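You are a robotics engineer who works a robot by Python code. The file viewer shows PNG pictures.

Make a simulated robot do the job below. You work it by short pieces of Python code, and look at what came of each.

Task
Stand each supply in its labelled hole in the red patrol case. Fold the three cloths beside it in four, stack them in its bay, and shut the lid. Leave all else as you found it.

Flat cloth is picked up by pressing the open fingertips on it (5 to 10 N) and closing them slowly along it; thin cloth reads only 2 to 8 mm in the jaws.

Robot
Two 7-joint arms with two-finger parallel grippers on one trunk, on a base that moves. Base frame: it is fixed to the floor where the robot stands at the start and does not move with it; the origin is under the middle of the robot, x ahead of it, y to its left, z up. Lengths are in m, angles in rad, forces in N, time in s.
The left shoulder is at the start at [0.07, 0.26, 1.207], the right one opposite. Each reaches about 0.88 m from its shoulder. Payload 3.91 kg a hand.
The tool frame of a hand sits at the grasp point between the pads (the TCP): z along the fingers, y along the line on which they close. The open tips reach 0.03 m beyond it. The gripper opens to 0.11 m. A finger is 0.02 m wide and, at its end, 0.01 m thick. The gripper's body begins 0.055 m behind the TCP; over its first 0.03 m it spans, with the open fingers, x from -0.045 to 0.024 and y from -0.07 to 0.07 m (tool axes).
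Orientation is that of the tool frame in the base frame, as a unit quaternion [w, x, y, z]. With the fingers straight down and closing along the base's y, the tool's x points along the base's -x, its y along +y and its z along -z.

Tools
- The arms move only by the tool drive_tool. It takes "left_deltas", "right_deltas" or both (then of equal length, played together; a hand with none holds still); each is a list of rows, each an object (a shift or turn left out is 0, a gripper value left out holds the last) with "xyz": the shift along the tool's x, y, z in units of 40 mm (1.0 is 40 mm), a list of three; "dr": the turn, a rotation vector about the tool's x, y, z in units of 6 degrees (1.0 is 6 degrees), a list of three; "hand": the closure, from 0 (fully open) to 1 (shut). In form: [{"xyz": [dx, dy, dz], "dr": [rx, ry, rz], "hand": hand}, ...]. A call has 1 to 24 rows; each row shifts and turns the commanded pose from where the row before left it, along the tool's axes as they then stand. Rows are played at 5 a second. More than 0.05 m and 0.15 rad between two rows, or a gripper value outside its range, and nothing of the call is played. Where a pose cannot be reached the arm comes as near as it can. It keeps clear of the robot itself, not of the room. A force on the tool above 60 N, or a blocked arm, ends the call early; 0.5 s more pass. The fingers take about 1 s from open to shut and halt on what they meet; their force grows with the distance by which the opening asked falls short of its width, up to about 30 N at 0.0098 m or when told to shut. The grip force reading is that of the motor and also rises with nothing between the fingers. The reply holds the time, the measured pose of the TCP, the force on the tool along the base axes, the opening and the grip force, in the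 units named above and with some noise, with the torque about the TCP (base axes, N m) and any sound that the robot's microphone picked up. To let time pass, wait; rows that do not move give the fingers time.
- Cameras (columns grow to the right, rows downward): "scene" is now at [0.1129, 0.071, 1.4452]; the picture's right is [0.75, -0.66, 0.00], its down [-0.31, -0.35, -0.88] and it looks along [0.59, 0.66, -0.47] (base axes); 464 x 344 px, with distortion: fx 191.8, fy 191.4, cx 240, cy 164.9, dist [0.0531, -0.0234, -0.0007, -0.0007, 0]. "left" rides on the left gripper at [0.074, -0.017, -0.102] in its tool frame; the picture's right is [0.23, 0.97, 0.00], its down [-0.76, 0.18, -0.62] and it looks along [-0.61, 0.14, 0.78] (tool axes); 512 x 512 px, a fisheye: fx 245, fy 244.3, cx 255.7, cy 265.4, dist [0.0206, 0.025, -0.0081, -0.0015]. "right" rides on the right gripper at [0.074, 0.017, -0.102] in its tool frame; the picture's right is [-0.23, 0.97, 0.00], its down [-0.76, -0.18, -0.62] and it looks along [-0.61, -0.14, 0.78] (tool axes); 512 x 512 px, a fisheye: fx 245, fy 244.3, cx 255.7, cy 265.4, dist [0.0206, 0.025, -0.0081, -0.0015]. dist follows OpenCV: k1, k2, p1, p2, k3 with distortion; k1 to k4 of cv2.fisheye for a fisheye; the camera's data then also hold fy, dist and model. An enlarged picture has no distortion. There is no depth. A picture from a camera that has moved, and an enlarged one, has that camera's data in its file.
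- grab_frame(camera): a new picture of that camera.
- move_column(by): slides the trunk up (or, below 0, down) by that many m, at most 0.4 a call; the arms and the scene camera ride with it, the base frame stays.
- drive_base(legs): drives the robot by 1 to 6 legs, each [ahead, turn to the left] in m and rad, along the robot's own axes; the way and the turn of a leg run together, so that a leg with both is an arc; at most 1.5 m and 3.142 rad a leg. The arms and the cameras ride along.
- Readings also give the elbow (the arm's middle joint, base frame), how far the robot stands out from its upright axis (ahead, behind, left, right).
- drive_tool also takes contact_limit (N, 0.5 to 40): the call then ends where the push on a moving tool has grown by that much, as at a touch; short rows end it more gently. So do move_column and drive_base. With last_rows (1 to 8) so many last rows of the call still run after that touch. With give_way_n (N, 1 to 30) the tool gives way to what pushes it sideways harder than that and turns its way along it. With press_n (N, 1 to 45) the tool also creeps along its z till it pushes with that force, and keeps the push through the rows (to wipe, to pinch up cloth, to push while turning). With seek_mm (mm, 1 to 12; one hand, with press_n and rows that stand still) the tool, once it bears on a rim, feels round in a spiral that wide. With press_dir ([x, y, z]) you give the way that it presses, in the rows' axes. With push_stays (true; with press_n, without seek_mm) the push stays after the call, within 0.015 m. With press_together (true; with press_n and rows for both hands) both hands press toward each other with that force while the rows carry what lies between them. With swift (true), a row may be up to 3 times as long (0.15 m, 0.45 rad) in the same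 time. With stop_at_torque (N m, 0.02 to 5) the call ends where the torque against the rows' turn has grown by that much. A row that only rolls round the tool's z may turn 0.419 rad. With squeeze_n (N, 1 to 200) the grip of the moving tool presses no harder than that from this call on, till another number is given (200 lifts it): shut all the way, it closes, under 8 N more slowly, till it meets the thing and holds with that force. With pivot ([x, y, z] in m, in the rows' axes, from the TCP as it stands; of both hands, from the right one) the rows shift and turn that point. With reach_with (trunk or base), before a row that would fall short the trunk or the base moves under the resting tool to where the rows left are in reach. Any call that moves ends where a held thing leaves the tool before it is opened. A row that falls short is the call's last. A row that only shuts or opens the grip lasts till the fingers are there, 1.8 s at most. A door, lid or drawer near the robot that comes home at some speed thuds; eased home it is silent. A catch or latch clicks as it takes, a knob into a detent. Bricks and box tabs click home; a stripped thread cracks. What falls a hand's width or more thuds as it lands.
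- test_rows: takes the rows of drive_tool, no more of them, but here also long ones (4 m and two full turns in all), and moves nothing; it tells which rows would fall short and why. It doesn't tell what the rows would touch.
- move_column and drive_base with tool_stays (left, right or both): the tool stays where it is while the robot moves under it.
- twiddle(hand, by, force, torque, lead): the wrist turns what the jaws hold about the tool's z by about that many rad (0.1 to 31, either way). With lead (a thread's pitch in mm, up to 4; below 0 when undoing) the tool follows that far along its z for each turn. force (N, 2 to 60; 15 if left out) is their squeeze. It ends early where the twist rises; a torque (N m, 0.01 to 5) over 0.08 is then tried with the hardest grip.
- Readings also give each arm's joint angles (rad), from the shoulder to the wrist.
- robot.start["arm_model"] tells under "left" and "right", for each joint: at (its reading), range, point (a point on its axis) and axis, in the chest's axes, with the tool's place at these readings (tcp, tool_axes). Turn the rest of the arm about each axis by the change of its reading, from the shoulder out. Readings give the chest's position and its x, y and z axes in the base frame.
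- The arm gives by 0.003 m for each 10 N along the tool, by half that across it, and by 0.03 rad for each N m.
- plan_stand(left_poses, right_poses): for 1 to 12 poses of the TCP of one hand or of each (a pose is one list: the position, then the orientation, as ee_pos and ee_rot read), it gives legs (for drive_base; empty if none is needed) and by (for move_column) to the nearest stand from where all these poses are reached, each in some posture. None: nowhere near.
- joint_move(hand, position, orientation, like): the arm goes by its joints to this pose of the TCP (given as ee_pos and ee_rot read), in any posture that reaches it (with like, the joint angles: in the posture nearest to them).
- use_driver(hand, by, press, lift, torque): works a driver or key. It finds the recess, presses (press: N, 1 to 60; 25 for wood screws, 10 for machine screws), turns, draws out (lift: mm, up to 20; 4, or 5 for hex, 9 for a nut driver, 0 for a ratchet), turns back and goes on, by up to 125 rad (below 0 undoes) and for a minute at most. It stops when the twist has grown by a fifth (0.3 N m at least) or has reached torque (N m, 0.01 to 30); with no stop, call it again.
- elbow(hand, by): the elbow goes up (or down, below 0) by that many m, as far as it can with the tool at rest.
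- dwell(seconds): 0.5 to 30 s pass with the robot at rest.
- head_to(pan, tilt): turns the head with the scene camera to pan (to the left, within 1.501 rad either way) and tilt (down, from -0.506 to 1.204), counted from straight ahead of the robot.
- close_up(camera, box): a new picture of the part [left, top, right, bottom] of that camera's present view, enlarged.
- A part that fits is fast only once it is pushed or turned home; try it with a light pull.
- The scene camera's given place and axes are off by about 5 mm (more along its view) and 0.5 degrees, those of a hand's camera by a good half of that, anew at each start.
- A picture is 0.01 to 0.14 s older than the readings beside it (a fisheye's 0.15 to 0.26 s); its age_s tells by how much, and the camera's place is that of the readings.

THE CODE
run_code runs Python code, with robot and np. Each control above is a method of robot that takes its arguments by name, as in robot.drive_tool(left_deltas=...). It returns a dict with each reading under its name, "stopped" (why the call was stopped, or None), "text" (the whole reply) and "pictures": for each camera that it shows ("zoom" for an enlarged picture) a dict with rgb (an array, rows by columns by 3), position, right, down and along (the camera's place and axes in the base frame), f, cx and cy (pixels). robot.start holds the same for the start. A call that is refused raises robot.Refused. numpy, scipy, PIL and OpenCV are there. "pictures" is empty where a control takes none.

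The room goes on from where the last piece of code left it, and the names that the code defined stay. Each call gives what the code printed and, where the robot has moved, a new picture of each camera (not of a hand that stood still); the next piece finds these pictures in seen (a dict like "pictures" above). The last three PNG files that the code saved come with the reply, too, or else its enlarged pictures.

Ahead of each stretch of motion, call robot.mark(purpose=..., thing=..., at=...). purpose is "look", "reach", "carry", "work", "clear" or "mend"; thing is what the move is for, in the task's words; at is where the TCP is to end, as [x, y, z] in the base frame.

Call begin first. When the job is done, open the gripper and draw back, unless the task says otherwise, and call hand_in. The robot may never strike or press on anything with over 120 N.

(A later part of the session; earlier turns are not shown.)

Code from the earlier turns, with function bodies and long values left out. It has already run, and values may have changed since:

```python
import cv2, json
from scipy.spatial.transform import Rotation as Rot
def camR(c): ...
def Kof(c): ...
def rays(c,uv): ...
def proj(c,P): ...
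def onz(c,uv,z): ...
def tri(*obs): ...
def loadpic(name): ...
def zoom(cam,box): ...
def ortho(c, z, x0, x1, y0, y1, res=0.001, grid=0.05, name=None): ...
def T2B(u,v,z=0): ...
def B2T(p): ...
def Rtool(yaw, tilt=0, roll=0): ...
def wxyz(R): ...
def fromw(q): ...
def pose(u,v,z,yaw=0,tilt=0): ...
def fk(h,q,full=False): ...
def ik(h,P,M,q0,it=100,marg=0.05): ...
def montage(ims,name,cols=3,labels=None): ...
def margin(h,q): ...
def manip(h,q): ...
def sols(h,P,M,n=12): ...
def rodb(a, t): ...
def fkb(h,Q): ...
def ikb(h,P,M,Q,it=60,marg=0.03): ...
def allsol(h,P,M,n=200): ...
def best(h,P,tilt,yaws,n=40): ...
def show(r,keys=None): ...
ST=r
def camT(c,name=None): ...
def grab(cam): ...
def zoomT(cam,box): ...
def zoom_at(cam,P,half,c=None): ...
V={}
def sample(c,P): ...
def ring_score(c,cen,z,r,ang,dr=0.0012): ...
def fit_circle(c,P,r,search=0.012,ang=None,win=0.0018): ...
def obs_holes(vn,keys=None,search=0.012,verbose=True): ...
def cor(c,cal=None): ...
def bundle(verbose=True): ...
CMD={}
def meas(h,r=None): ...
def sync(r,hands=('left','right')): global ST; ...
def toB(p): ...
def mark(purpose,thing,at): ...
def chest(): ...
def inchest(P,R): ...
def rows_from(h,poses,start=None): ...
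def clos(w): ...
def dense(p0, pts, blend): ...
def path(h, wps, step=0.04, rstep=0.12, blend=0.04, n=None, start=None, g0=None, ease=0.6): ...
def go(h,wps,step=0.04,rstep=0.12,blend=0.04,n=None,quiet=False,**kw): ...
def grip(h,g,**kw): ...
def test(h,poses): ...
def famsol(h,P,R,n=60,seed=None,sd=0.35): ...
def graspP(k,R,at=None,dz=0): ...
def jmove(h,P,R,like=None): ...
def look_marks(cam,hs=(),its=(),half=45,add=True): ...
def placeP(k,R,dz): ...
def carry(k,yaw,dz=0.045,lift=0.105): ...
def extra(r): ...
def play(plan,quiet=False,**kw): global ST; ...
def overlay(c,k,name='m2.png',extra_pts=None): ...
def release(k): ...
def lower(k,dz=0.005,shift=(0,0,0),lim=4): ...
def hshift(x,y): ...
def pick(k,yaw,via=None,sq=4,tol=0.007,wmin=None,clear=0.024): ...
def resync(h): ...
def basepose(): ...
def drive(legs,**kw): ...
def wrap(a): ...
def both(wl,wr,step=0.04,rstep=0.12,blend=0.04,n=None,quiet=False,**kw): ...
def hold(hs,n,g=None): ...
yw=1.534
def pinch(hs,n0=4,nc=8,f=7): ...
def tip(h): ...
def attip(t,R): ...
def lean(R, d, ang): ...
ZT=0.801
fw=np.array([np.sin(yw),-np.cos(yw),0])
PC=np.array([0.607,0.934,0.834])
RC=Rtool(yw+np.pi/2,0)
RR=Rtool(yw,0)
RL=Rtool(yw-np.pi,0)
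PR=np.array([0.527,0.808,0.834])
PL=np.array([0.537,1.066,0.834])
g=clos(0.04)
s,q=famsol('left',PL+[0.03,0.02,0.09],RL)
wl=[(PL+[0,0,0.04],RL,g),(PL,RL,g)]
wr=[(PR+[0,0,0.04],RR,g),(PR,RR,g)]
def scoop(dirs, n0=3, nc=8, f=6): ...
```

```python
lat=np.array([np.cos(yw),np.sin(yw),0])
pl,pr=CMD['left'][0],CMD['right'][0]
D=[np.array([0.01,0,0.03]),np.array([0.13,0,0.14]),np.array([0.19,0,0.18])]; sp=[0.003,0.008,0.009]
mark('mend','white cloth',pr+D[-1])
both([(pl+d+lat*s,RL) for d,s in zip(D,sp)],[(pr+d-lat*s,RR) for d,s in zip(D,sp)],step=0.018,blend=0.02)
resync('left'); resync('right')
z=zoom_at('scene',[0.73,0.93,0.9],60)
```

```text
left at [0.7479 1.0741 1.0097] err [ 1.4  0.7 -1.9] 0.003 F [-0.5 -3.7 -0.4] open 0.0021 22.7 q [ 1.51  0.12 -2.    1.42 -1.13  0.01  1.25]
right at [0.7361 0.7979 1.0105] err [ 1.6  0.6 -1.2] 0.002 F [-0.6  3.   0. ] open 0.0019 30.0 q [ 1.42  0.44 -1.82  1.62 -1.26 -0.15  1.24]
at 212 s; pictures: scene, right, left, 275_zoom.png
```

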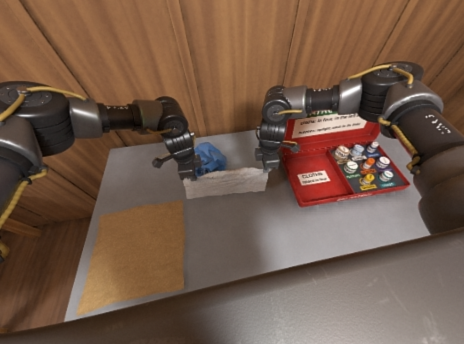

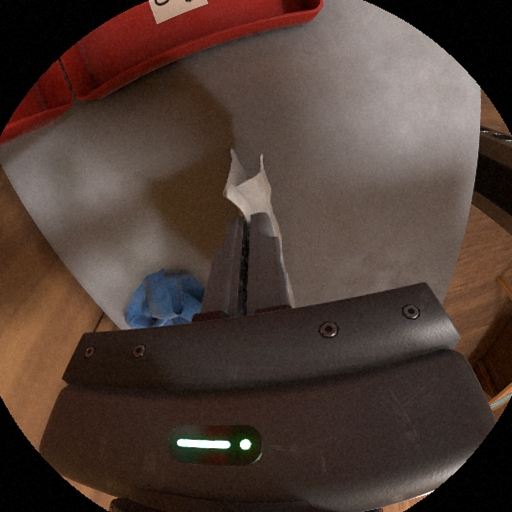

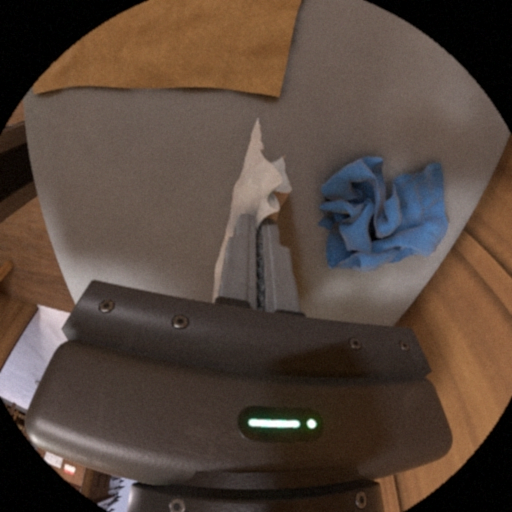

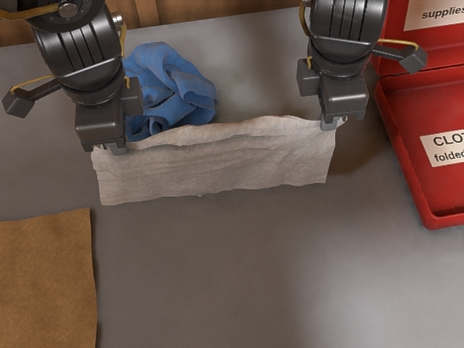

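```python
def lay(fwd,Rs,prof,shift=None,inward=0.0,step=0.016,dry=False):
    W={}; tl,tr=tip('left'),tip('right'); e=(tl-tr)*[1,1,0]; e/=np.linalg.norm(e)
    for h,sg in (('left',1),('right',-1)):
        t=tip(h)-sg*e*inward; W[h]=[]
        for du,z,a in prof:
            Q=lean(Rs[h],fwd,a); W[h].append((attip(np.r_[(t+fwd*du+(0 if shift is None else np.asarray(shift)))[:2],z],Q),Q))
    n=max(len(path(h,W[h],step,blend=0.03)) for h in W)
    txt=test2({h:path(h,W[h],step,blend=0.03,n=n) for h in W}); print(txt)
    if dry or 'every row is in reach' not in txt or 'short' in txt: return False
    return both(W['left'],W['right'],step=step,blend=0.03)
def test2(plan):
    args={}
    for h,poses in plan.items():
        poses=poses if len(poses)<=24 else [poses[i] for i in np.linspace(0,len(poses)-1,24).round().astype(int)]
        args[h+'_deltas']=rows_from(h,poses)
    return robot.test_rows(**args)['text']
def safe_both(wl,wr,step=0.04,rstep=0.12,blend=0.04,**kw):
    n=max(len(path('left',wl,step,rstep,blend)),len(path('right',wr,step,rstep,blend)))
    plan={'left':path('left',wl,step,rstep,blend,n),'right':path('right',wr,step,rstep,blend,n)}
    txt=test2(plan)
    if 'short' in txt or 'every row is in reach' not in txt: print('NOT PLAYED:',txt); return False
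    return play(plan,**kw)
def safe_go(h,w,step=0.04,rstep=0.12,blend=0.04,**kw):
    plan={h:path(h,w,step,rstep,blend)}; txt=test2(plan)
    if 'short' in txt or 'every row is in reach' not in txt: print('NOT PLAYED:',txt); return False
    return play(plan,**kw)
mark('work','white cloth',[0.54,0.81,0.84])
ok=lay(fw,{'left':RL,'right':RR},((-0.05,0.935,0.1),(-0.125,0.86,0.3),(-0.192,0.811,0.4)),inward=0.003)
if ok:
    mark('clear','white cloth',[0.62,0.78,1.0])
    play(hold(['left','right'],1,clos(0.018)),quiet=True)
    W={}
    for h,R0 in (('left',RL),('right',RR)):
        p,R=CMD[h]; W[h]=[(p+[-0.008,0,0.035],lean(R0,fw,0.25),None)]
    W['left']+=[(np.array([0.64,1.16,0.98]),Rtool(-1.3,0),clos(0.07))]
    W['right']+=[(np.array([0.64,0.76,0.98]),Rtool(1.8,0),clos(0.07))]
    safe_both(W['left'],W['right'],step=0.03,blend=0.03)
    V['a']=zoom_at('scene',[0.62,0.93,0.81],45); V['c']=zoom_at('right',[0.62,0.93,0.81],150)
    montage([ortho(cor(V[k]),ZT+0.004,0.48,0.75,0.73,1.14,res=0.0005) for k in ('a','c')],'m1.png',1)
```

```text
every row is in reach
left at [0.5439 1.0788 0.8379] err [-0.4  0.2 -0.7] 0.007 F [-0.2 -0.8 -0.4] open 0.0021 23.7 q [ 0.98  0.14 -2.18  1.79 -0.99 -1.11  1.54]
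right at [0.5321 0.8075 0.838 ] err [-0.6 -0.8 -0.6] 0.003 F [-1.1 -0.4  1. ] open 0.0019 30.1 q [ 0.94  0.39 -2.17  1.93 -0.84 -1.22  1.44]
left at [0.6394 1.1614 0.9796] err [-0.6  1.4 -0.4] 0.007 F [-0.   0.2 -0.2] open 0.0701 0.1 q [ 1.36  0.44 -1.9   1.9  -1.23 -0.31  1.68]
right at [0.6402 0.7592 0.9799] err [ 0.2 -0.8 -0.1] 0.008 F [-0.9 -0.6  0. ] open 0.0699 0.0 q [ 1.34  0.6  -1.87  1.96 -1.24 -0.34  1.14]
at 219 s; pictures: scene, right, left, m1.png
```

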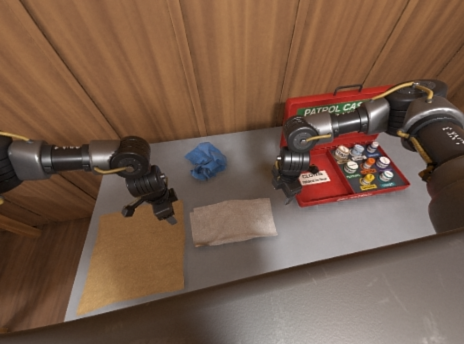

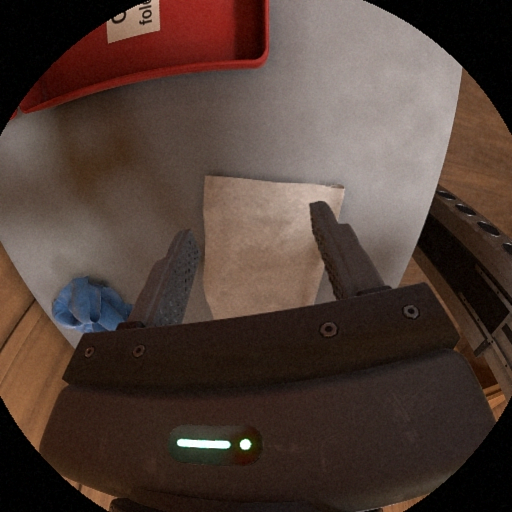

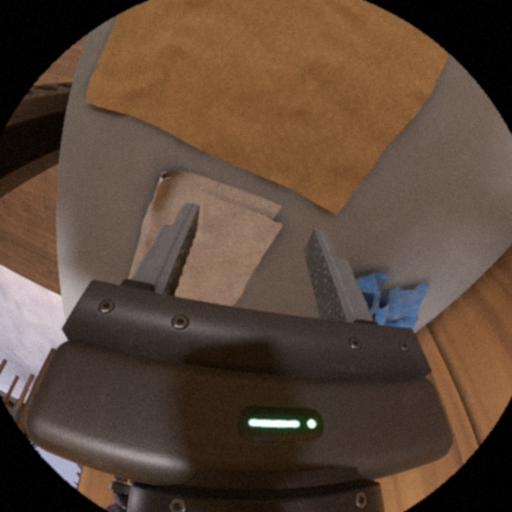

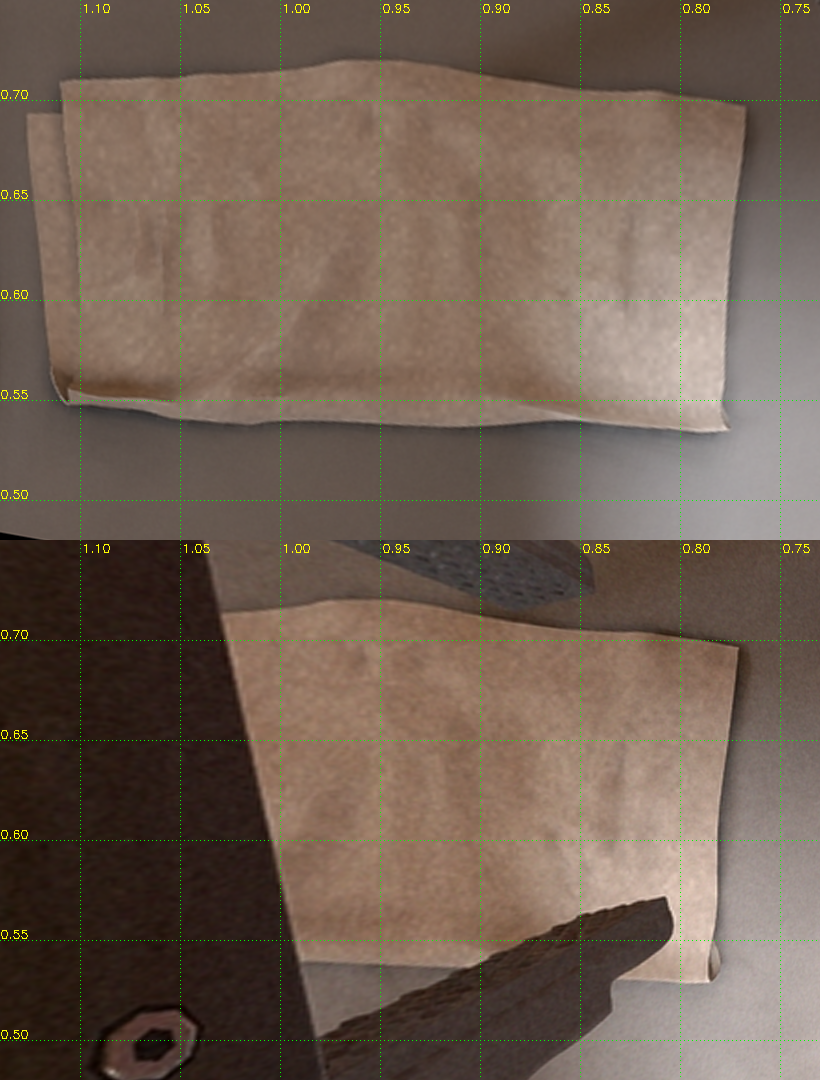

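```python
def goto_base(tgt,hd_end,reverse=False):
    b,hd=basepose(); d=np.array(tgt)-b; a=np.arctan2(d[1],d[0]); L=np.linalg.norm(d)
    if reverse: a=wrap(a+np.pi); L=-L
    return drive([[0,wrap(a-hd)],[L,0],[0,wrap(hd_end-a)]])
mark('reach','white cloth',[0.674,0.942,0.834])
goto_base([0.24,0.69],0.59,reverse=True)
print(CMD['left'][0],CMD['right'][0])
V['a']=zoom_at('scene',[0.62,0.93,0.81],50)
ortho(cor(V['a']),ZT+0.004,0.48,0.75,0.73,1.14,res=0.0005,name='m1.png');
```

```text
base (array([0.2197, 0.6906]), np.float64(0.5334352152007535)) None []
[0.4989 1.0552 0.9791] [0.6946 0.7039 0.9797]
at 227 s; pictures: scene, right, left, m1.png
```

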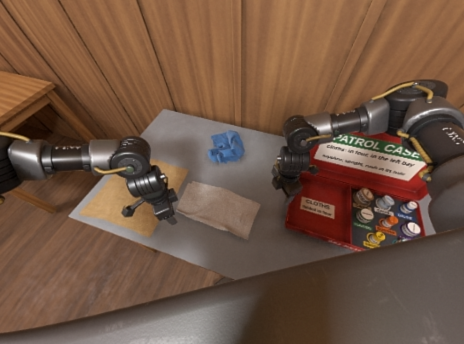

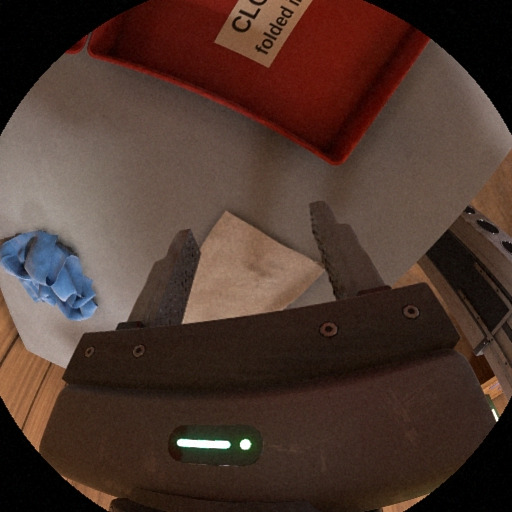

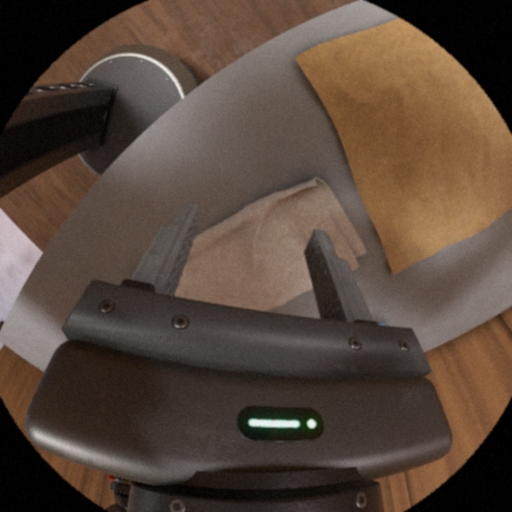

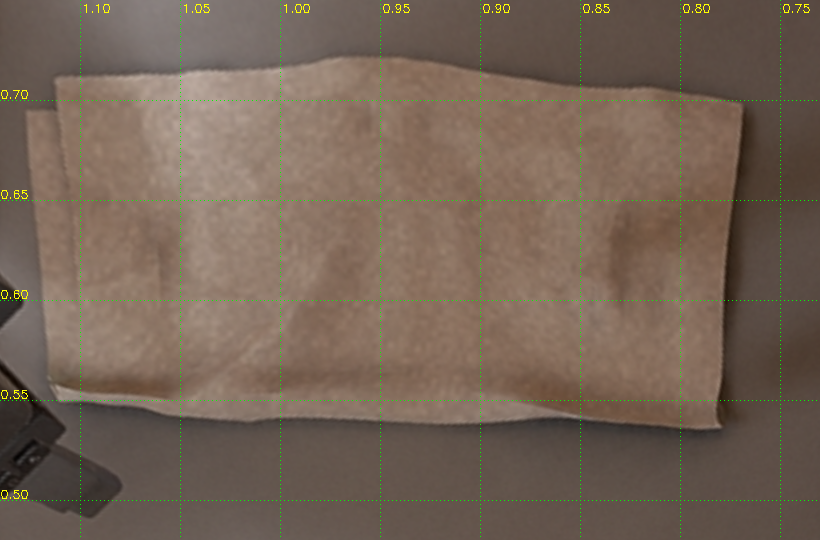

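```python
y2=-0.03; T2=0.15
R2={'left':Rtool(y2,T2),'right':Rtool(y2+np.pi,T2)}
TP={'left':np.array([0.563,0.947,0.806]),'right':np.array([0.680,0.944,0.806])}
g=clos(0.075)
W={h:[(attip(TP[h]+[0,0,0.07],R2[h]),R2[h],g),(attip(TP[h],R2[h]),R2[h],g)] for h in TP}
mark('reach','white cloth',W['right'][-1][0])
ok=safe_both(W['left'],W['right'],step=0.03,blend=0.03)
z=zoom_at('scene',[0.62,0.93,0.9],70)
```

```text
left at [0.5578 0.9473 0.8356] err [-0.7  0.2 -0.1] 0.006 F [ 0.1 -0.1 -0.5] open 0.0732 0.1 q [ 1.    0.16 -1.88  1.43 -0.95 -0.59  2.17]
right at [0.6847 0.9439 0.8357] err [0.2 0.  0. ] 0.003 F [-0.1 -0.6  0. ] open 0.076 0.1 q [ 1.08 -0.29 -2.26  0.38 -0.93  0.41 -0.09]
at 231 s; pictures: scene, right, left, 294_zoom.png
```

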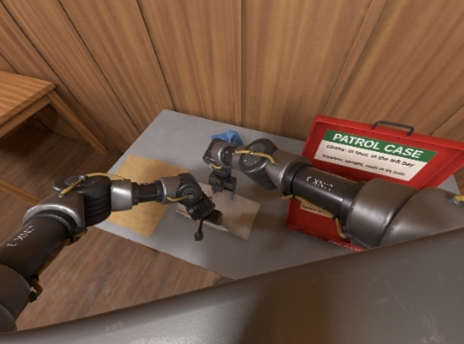

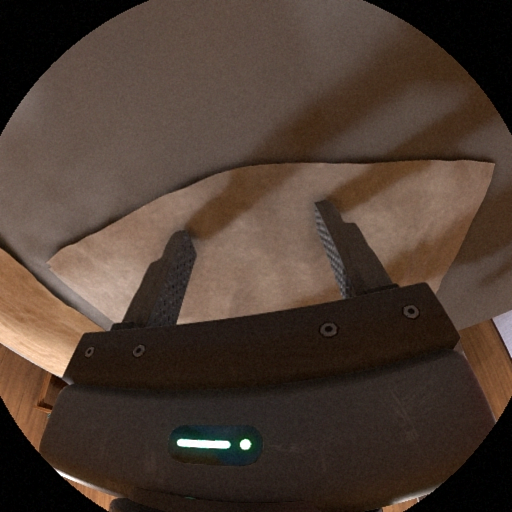

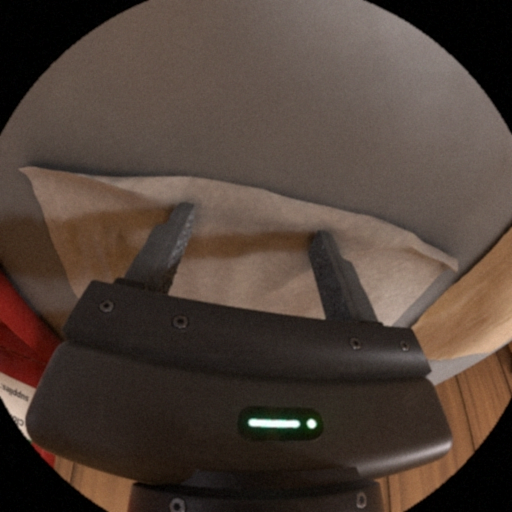

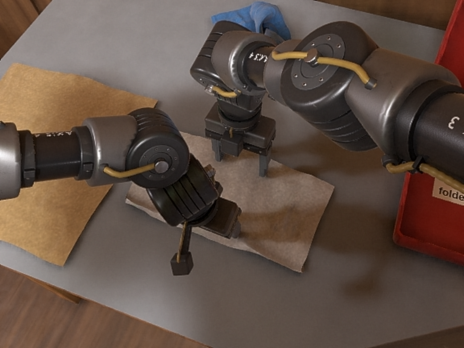

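```python
mark('work','white cloth',CMD['right'][0])
pinch(['left','right'],n0=6,nc=7,f=8)
print(ST['time_s'])
V['a']=zoom_at('scene',[0.62,0.93,0.81],50); V['b']=zoom_at('left',[0.56,0.95,0.81],250); V['c']=zoom_at('right',[0.68,0.94,0.81],250)
ortho(cor(V['a']),ZT+0.004,0.48,0.75,0.73,1.14,res=0.0005,name='m1.png')
montage([zoomT('right',[150,110,360,320])['rgb'],zoomT('left',[150,110,360,320])['rgb']],'m2.png',2)
```

```text
left at [0.559  0.9461 0.8329] err [ 0.5 -1.  -2.8] 0.008 F [0.4 1.2 8.7] open 0.0067 20.0 q [ 1.    0.15 -1.87  1.41 -0.94 -0.59  2.15]
right at [0.6833 0.9444 0.8324] err [-1.2  0.6 -3.3] 0.007 F [-0.8 -0.2  7.2] open 0.003 7.9 q [ 1.06 -0.32 -2.31  0.31 -0.92  0.46 -0.09]
240.1
at 240 s; pictures: scene, right, left, m1.png, m2.png
```

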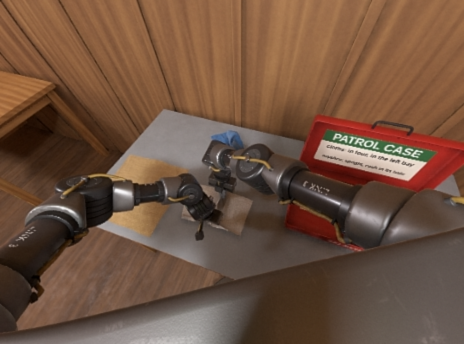

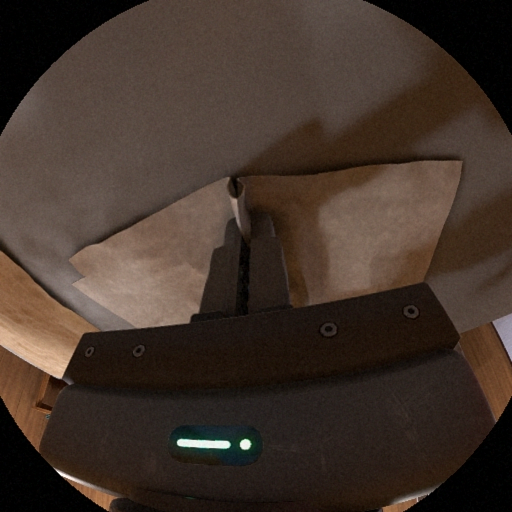

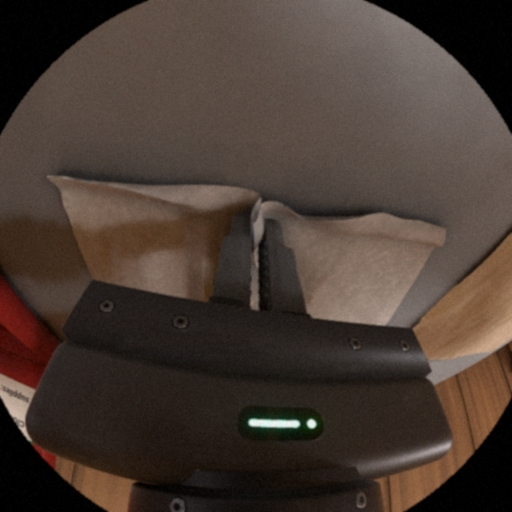

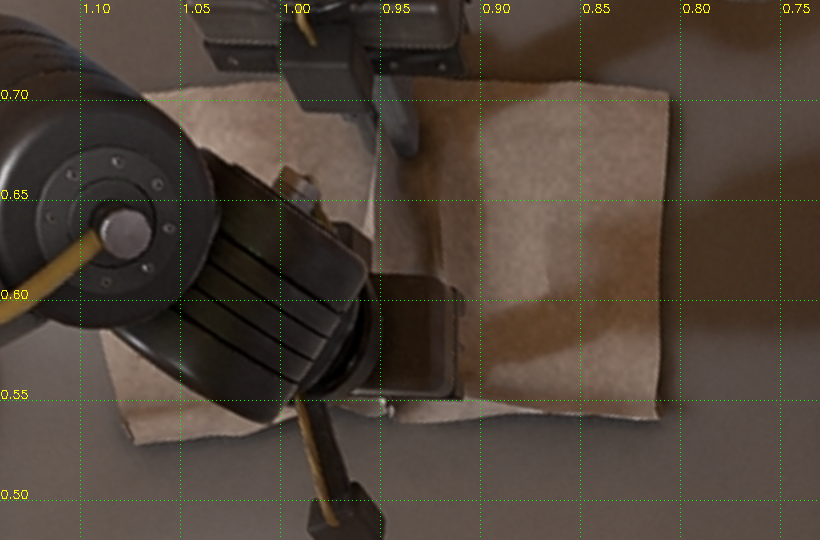

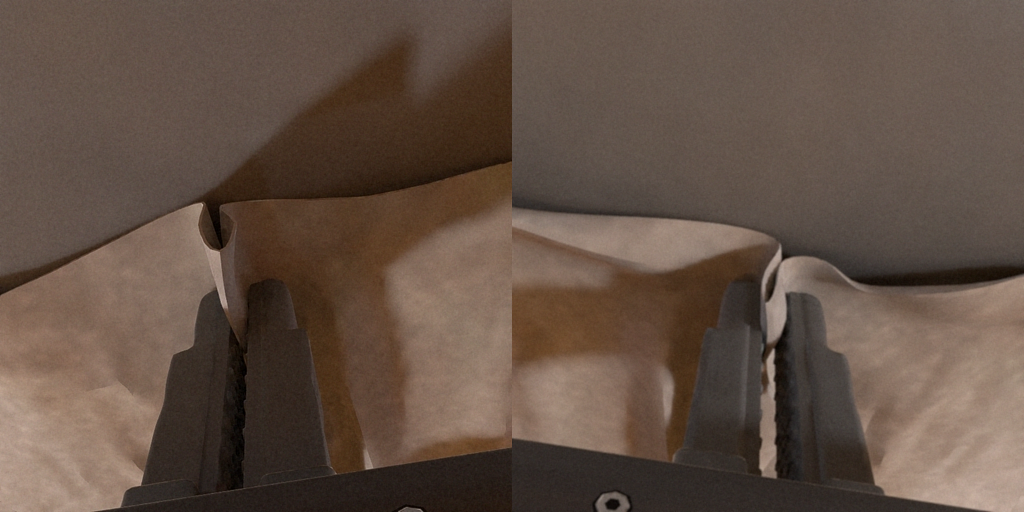

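```python
for h in R2: CMD[h]=(meas(h)[0]-[0,0,0.002],R2[h])
mark('carry','white cloth',[0.69,0.48,0.845])
safe_both([(CMD['left'][0]+[0,0,0.08],None)],[(CMD['right'][0]+[0,0,0.08],None)],step=0.02)
z=zoom_at('scene',[0.62,0.93,0.85],50)
```

```text
left at [0.5593 0.9472 0.9091] err [ 0.2  1.1 -1.8] 0.005 F [ 0.4 -0.1 -0.9] open 0.0065 19.1 q [ 1.11  0.18 -1.79  1.64 -1.18 -0.59  2.39]
right at [0.6835 0.9444 0.9091] err [ 0.2 -0.1 -1.3] 0.002 F [-0.7 -0.5 -0.3] open 0.0029 7.2 q [ 1.25 -0.1  -1.96  0.86 -1.1   0.12  0.01]
at 242 s; pictures: scene, right, left, 309_zoom.png
```

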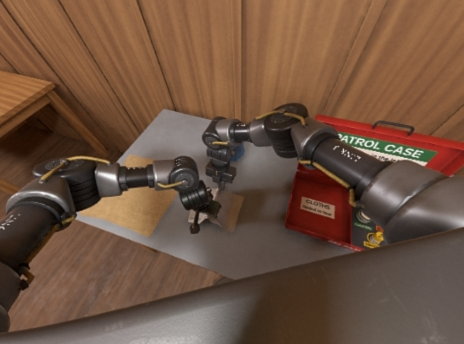

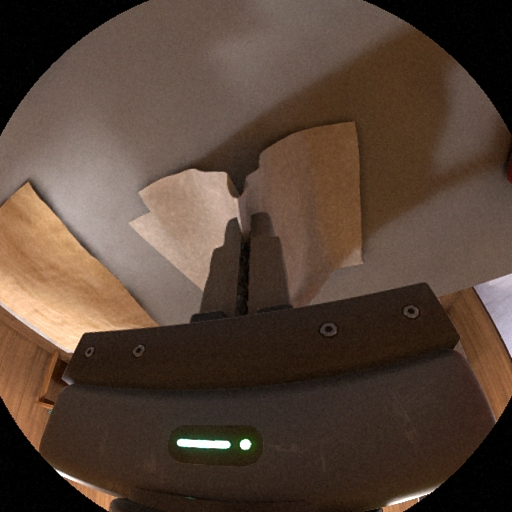

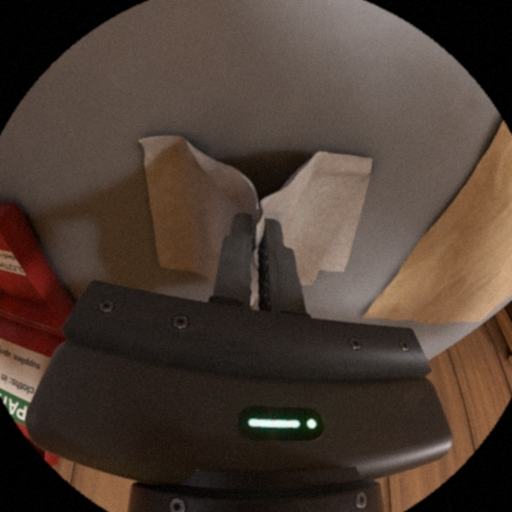

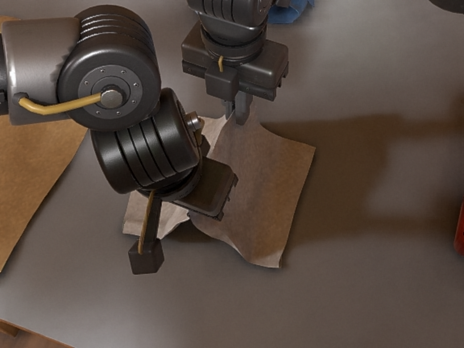

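```python
PAIR={}
def pair_init():
    tl,tr=tip('left'),tip('right'); c=(tl+tr)/2; e=tl-tr; yaw=np.arctan2(e[1],e[0])-np.pi/2
    F=Rot.from_euler('z',yaw); PAIR['rel']={h:(F.inv().apply(CMD[h][0]-c),F.inv()*CMD[h][1]) for h in CMD}; PAIR['F']=(c,F); return c,yaw
def pairR(yaw,ln=0): return Rot.from_euler('z',yaw)*Rot.from_euler('y',-ln)
def pair_now():
    p,R=CMD['right']; rp,rR=PAIR['rel']['right']; F=R*rR.inv(); return p-F.apply(rp),F
def pair_plan(wps,step=0.03,rstep=0.1,blend=0.03):
    ps=path('right',wps,step,rstep,blend,start=pair_now())
    return {h:[(c+F.apply(PAIR['rel'][h][0]),F*PAIR['rel'][h][1],None) for c,F,g in ps] for h in ('left','right')}
def pair_go(wps,step=0.03,rstep=0.1,blend=0.03,dry=False,**kw):
    plan=pair_plan(wps,step,rstep,blend); txt=test2(plan)
    if dry or 'short' in txt or 'every row is in reach' not in txt: print('NOT PLAYED:',txt); return False
    return play(plan,**kw)
def relpt(x,y,z):
    b,hd=basepose(); return np.array([b[0]+x*np.cos(hd)-y*np.sin(hd),b[1]+x*np.sin(hd)+y*np.cos(hd),z])
resync('left'); resync('right')
c,yaw=pair_init(); print(c,yaw)
b,hd=basepose()
ok=pair_go([(np.r_[c[:2],0.965],pairR(yaw-0.1)),(relpt(0.5,-0.01,1.015),pairR(hd+0.22))],step=0.025,rstep=0.09)
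if ok:
    drive([[0,-0.22-hd]])
    print(pair_now()[0],pair_now()[1].as_euler('zyx'))
    z=zoom_at('scene',[0.74,0.55,0.9],60)
```

```text
[0.6214 0.9458 0.8794] 1.5487623382257931
left at [0.6137 0.9813 1.0448] err [ 0.6 -0.2  0.1] 0.002 F [-0.1 -0.1 -1.3] open 0.003 8.5 q [ 1.49  0.22 -1.83  1.7  -1.16 -0.13  1.67]
right at [0.6983 0.8902 1.0441] err [ 0.2 -0.7 -0.6] 0.007 F [-0.3 -0.5 -0.3] open 0.0029 7.9 q [ 1.44  0.25 -1.74  1.55 -1.24 -0.05  1.07]
base (array([0.2205, 0.6911]), np.float64(-0.2128048194383391)) None []
[0.7074 0.5749 1.0142] [ 0.0049  0.0008 -0.0013]
at 248 s; pictures: scene, right, left, 315_zoom.png
```

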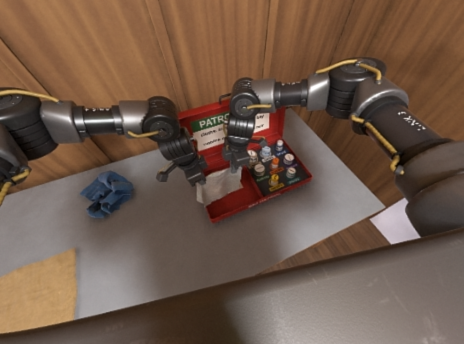

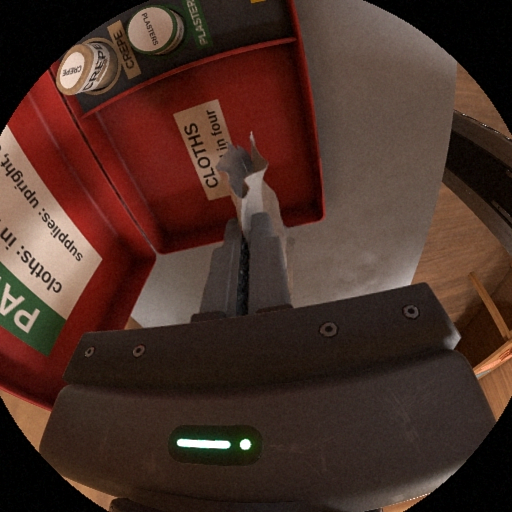

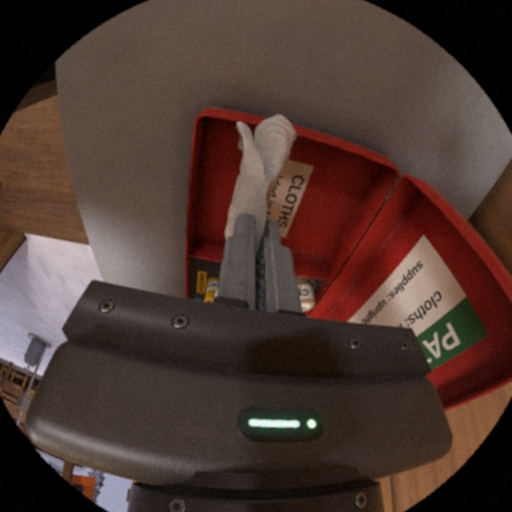

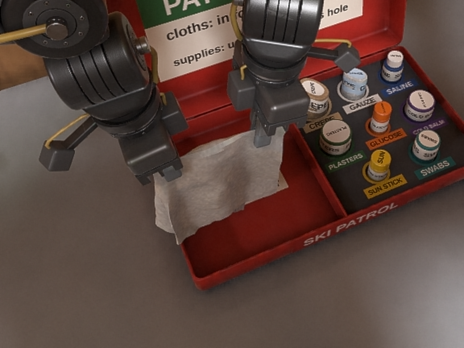

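```python
V['a']=zoom_at('scene',[0.77,0.53,0.84],45); V['b']=zoom_at('left',[0.77,0.53,0.84],130); V['c']=zoom_at('right',[0.77,0.53,0.84],130)
montage([ortho(cor(V[k]),0.843,0.6,0.95,0.37,0.7,res=0.0007) for k in 'abc'],'m1.png',3)
vc=0.539
WB=[(np.array([0.86,vc,1.005]),pairR(0,0.25)),(np.array([0.868,vc,0.962]),pairR(0,0.25)),(np.array([0.835,vc,0.923]),pairR(0,0.3)),(np.array([0.773,vc,0.865]),pairR(0,0.4)),(np.array([0.715,vc,0.819]),pairR(0,0.48))]
pair_go(WB,dry=True)
```

```text
NOT PLAYED: every row is in reach
at 249 s; pictures: scene, m1.png
```

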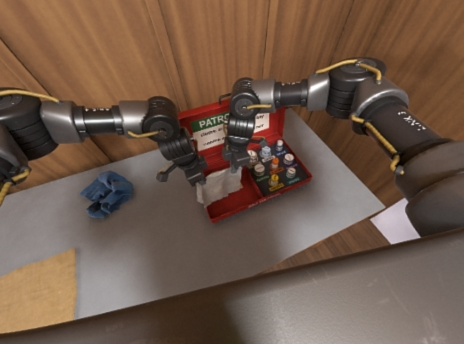

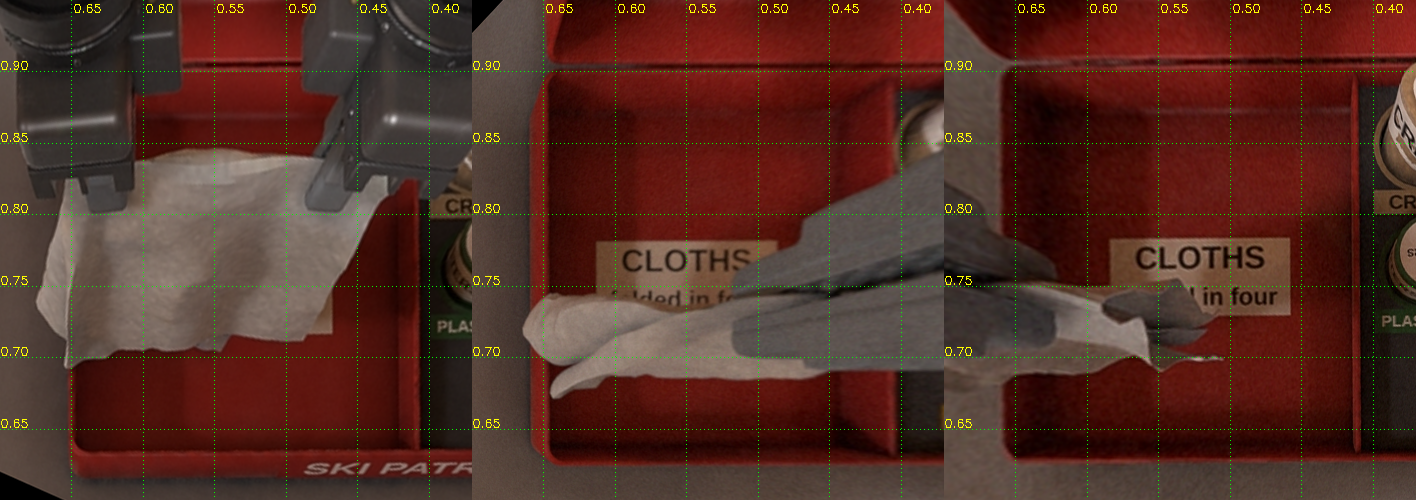

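```python
vc=0.533
WB=[(np.array([0.865,vc,1.005]),pairR(0,0.25)),(np.array([0.880,vc,0.962]),pairR(0,0.25)),(np.array([0.833,vc,0.932]),pairR(0,0.3)),(np.array([0.773,vc,0.872]),pairR(0,0.4)),(np.array([0.712,vc,0.819]),pairR(0,0.48))]
mark('carry','white cloth',[0.70,0.475,0.845])
pair_go(WB,step=0.019,blend=0.025)
z=zoom_at('scene',[0.77,0.53,0.84],45)
```

```text
left at [0.6978 0.5944 0.8469] err [-0.5 -0.8  1.6] 0.001 F [0.5 0.2 1. ] open 0.0032 8.7 q [ 1.11 -0.04 -2.15  1.33 -0.74 -0.8   1.46]
right at [0.698  0.4697 0.8457] err [-0.3 -1.1  0.4] 0.002 F [-1.  -0.6  1.4] open 0.003 7.1 q [ 1.05  0.39 -2.01  1.48 -0.35 -0.61  0.53]
at 254 s; pictures: scene, right, left, 328_zoom.png
```

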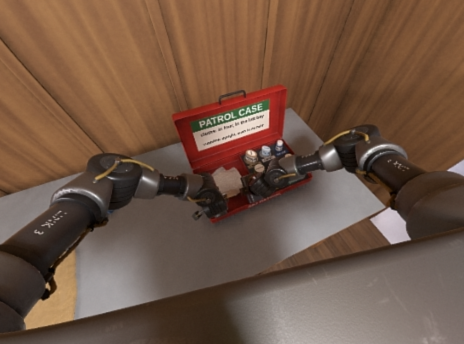

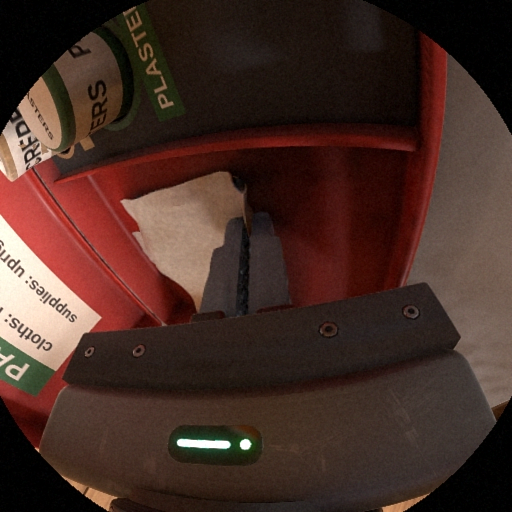

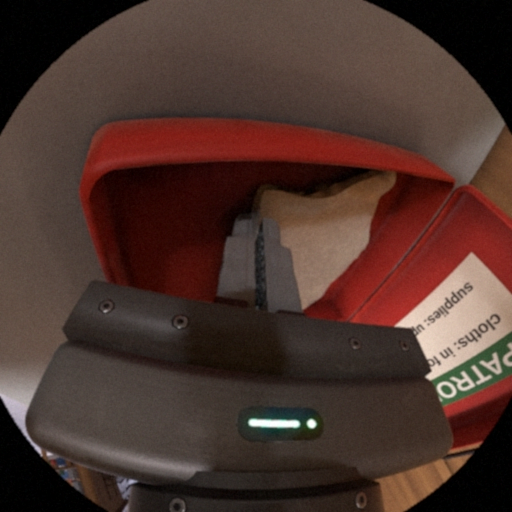

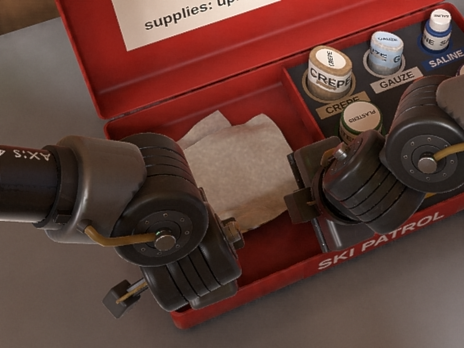

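```python
V['a']=zoom_at('scene',[0.8,0.53,0.82],28)
ortho(cor(V['a']),0.815,0.66,0.92,0.4,0.66,res=0.0004,name='m1.png')
montage([zoomT('right',[100,150,270,320])['rgb'],zoomT('left',[245,150,415,320])['rgb']],'m2.png',2)
```

```text
at 254 s; pictures: m1.png, m2.png
```

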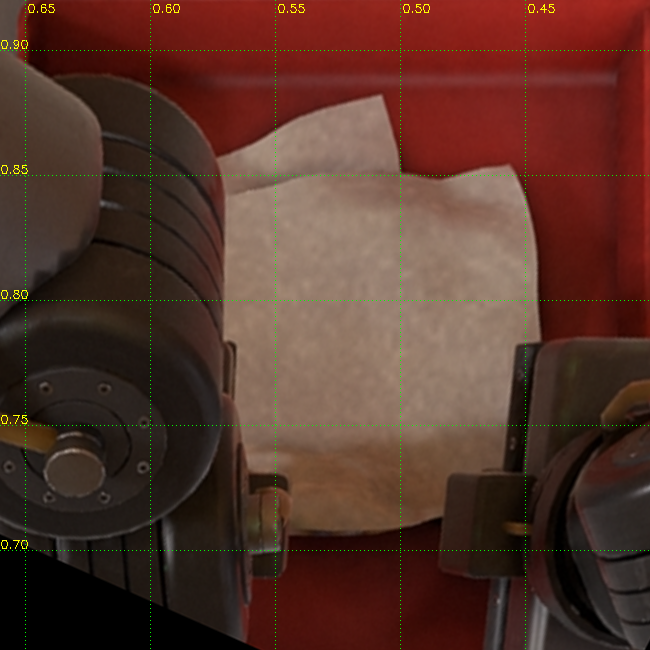

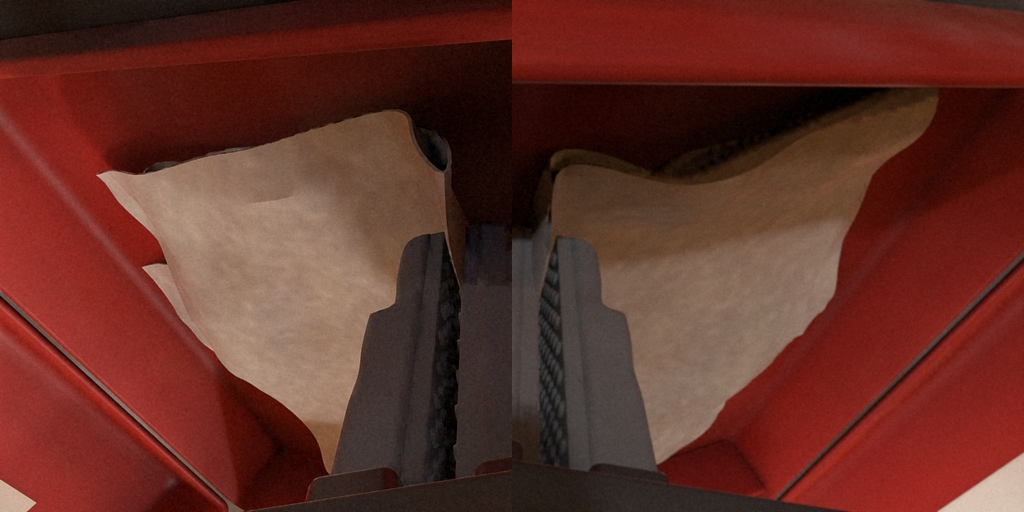

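```python
def bright(im,g=0.55,s=1.0): 
    x=(im/255.)**g; x=x/np.percentile(x,99.7); return (255*np.clip(x,0,1)).astype(np.uint8)
a=cv2.resize(V['c']['rgb'][120:400,150:430],(700,700),interpolation=cv2.INTER_CUBIC); b=cv2.resize(V['b']['rgb'][40:320,120:400],(700,700),interpolation=cv2.INTER_CUBIC)
montage([bright(a),bright(b)],'m1.png',2)
montage([bright(zoomT('right',[110,165,195,250])['rgb']),bright(zoomT('right',[185,150,270,235])['rgb']),bright(zoomT('left',[245,150,330,235])['rgb']),bright(zoomT('left',[315,150,400,235])['rgb'])],'m2.png',2)
```

```text
at 254 s; pictures: m1.png, m2.png
```

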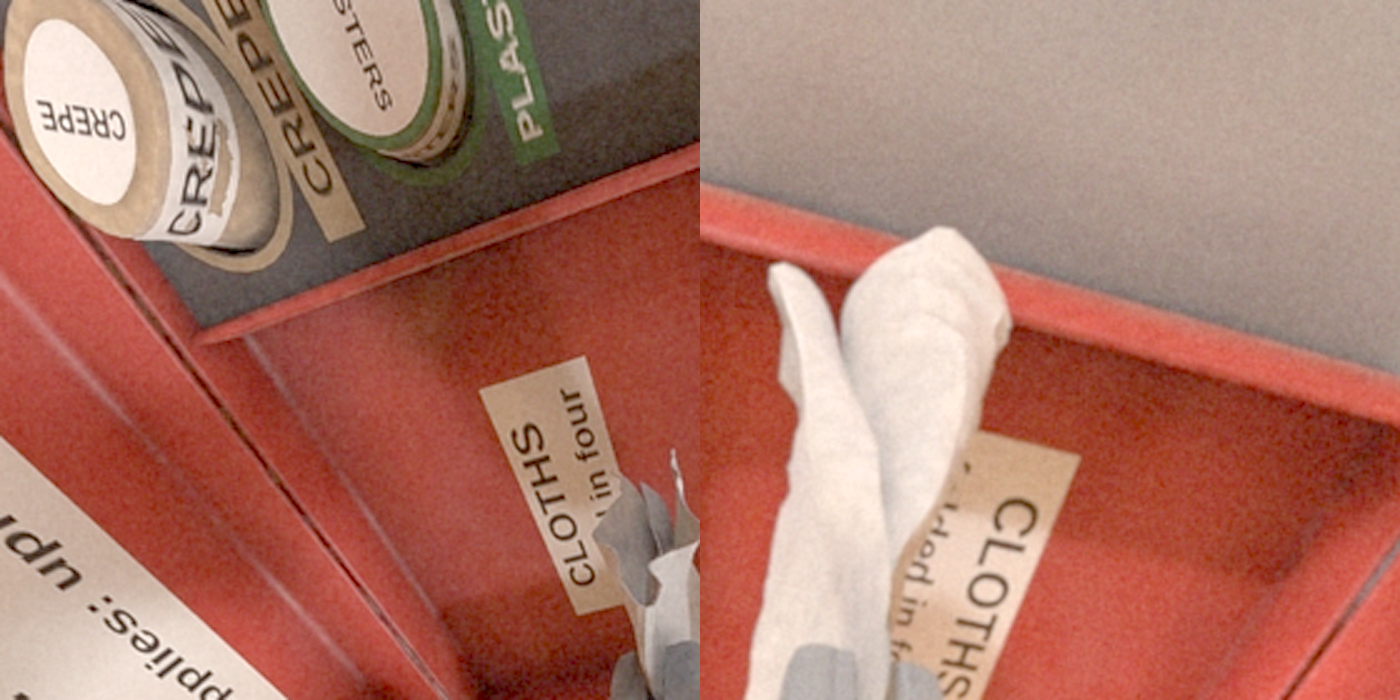

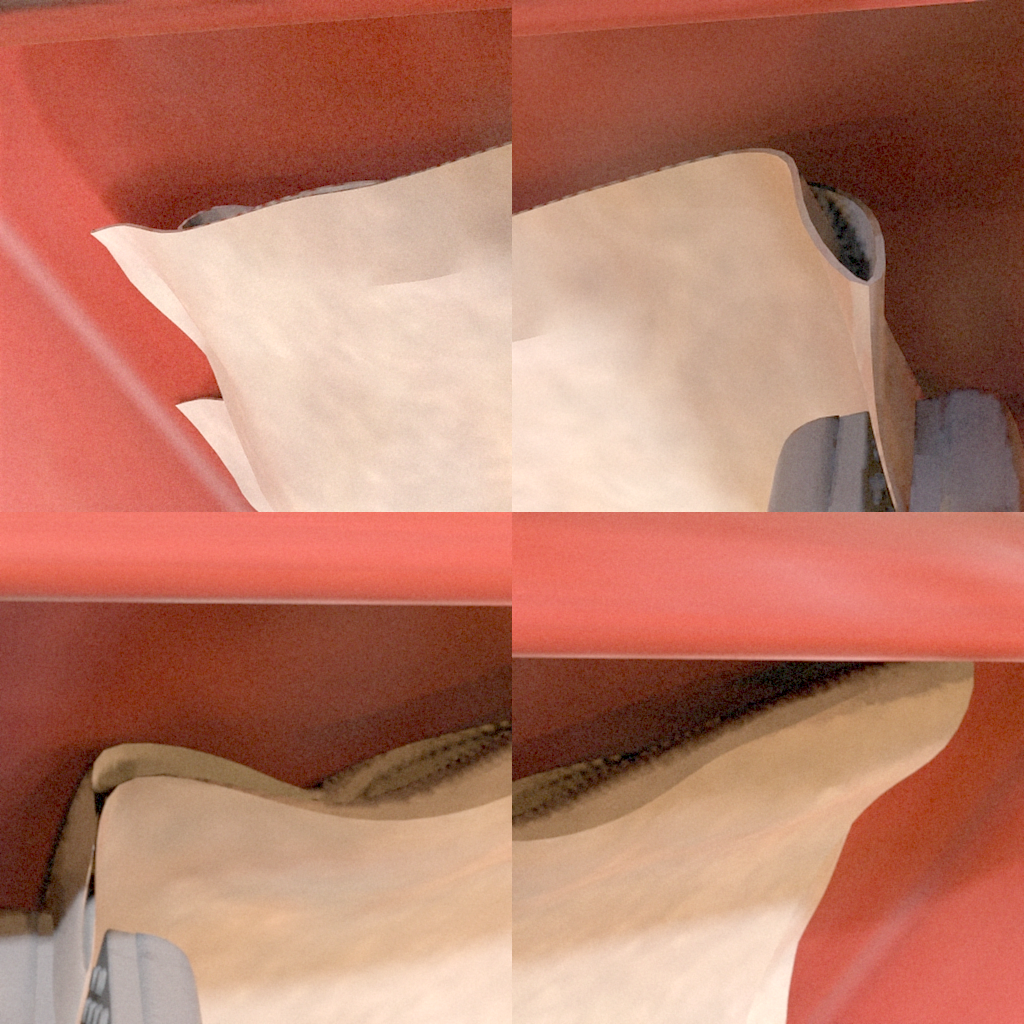

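```python
mark('mend','white cloth',[0.85,0.475,1.03])
pair_go([(np.array([0.73,vc,0.87]),pairR(0,0.4)),(np.array([0.80,vc,0.97]),pairR(0,0.3)),(np.array([0.86,vc,1.005]),pairR(0,0.3))],step=0.025,blend=0.03)
V['a']=zoom_at('scene',[0.86,0.53,0.92],28)
montage([bright(V['a']['rgb']),bright(zoomT('right',[160,130,290,260])['rgb']),bright(zoomT('left',[220,130,350,260])['rgb'])],'m2.png',3)
```

```text
left at [0.851  0.5948 1.0326] err [-0.2 -0.4 -0.7] 0.005 F [-0.  -0.1 -0.5] open 0.003 8.8 q [ 1.48  0.06 -1.9   1.19 -1.02 -0.22  1.31]
right at [0.8511 0.4705 1.0337] err [-0.1 -0.4  0.4] 0.004 F [-1.3 -0.2  0.3] open 0.0029 6.7 q [ 1.44  0.19 -1.8   1.11 -0.96 -0.09  0.69]
at 258 s; pictures: scene, right, left, m2.png
```

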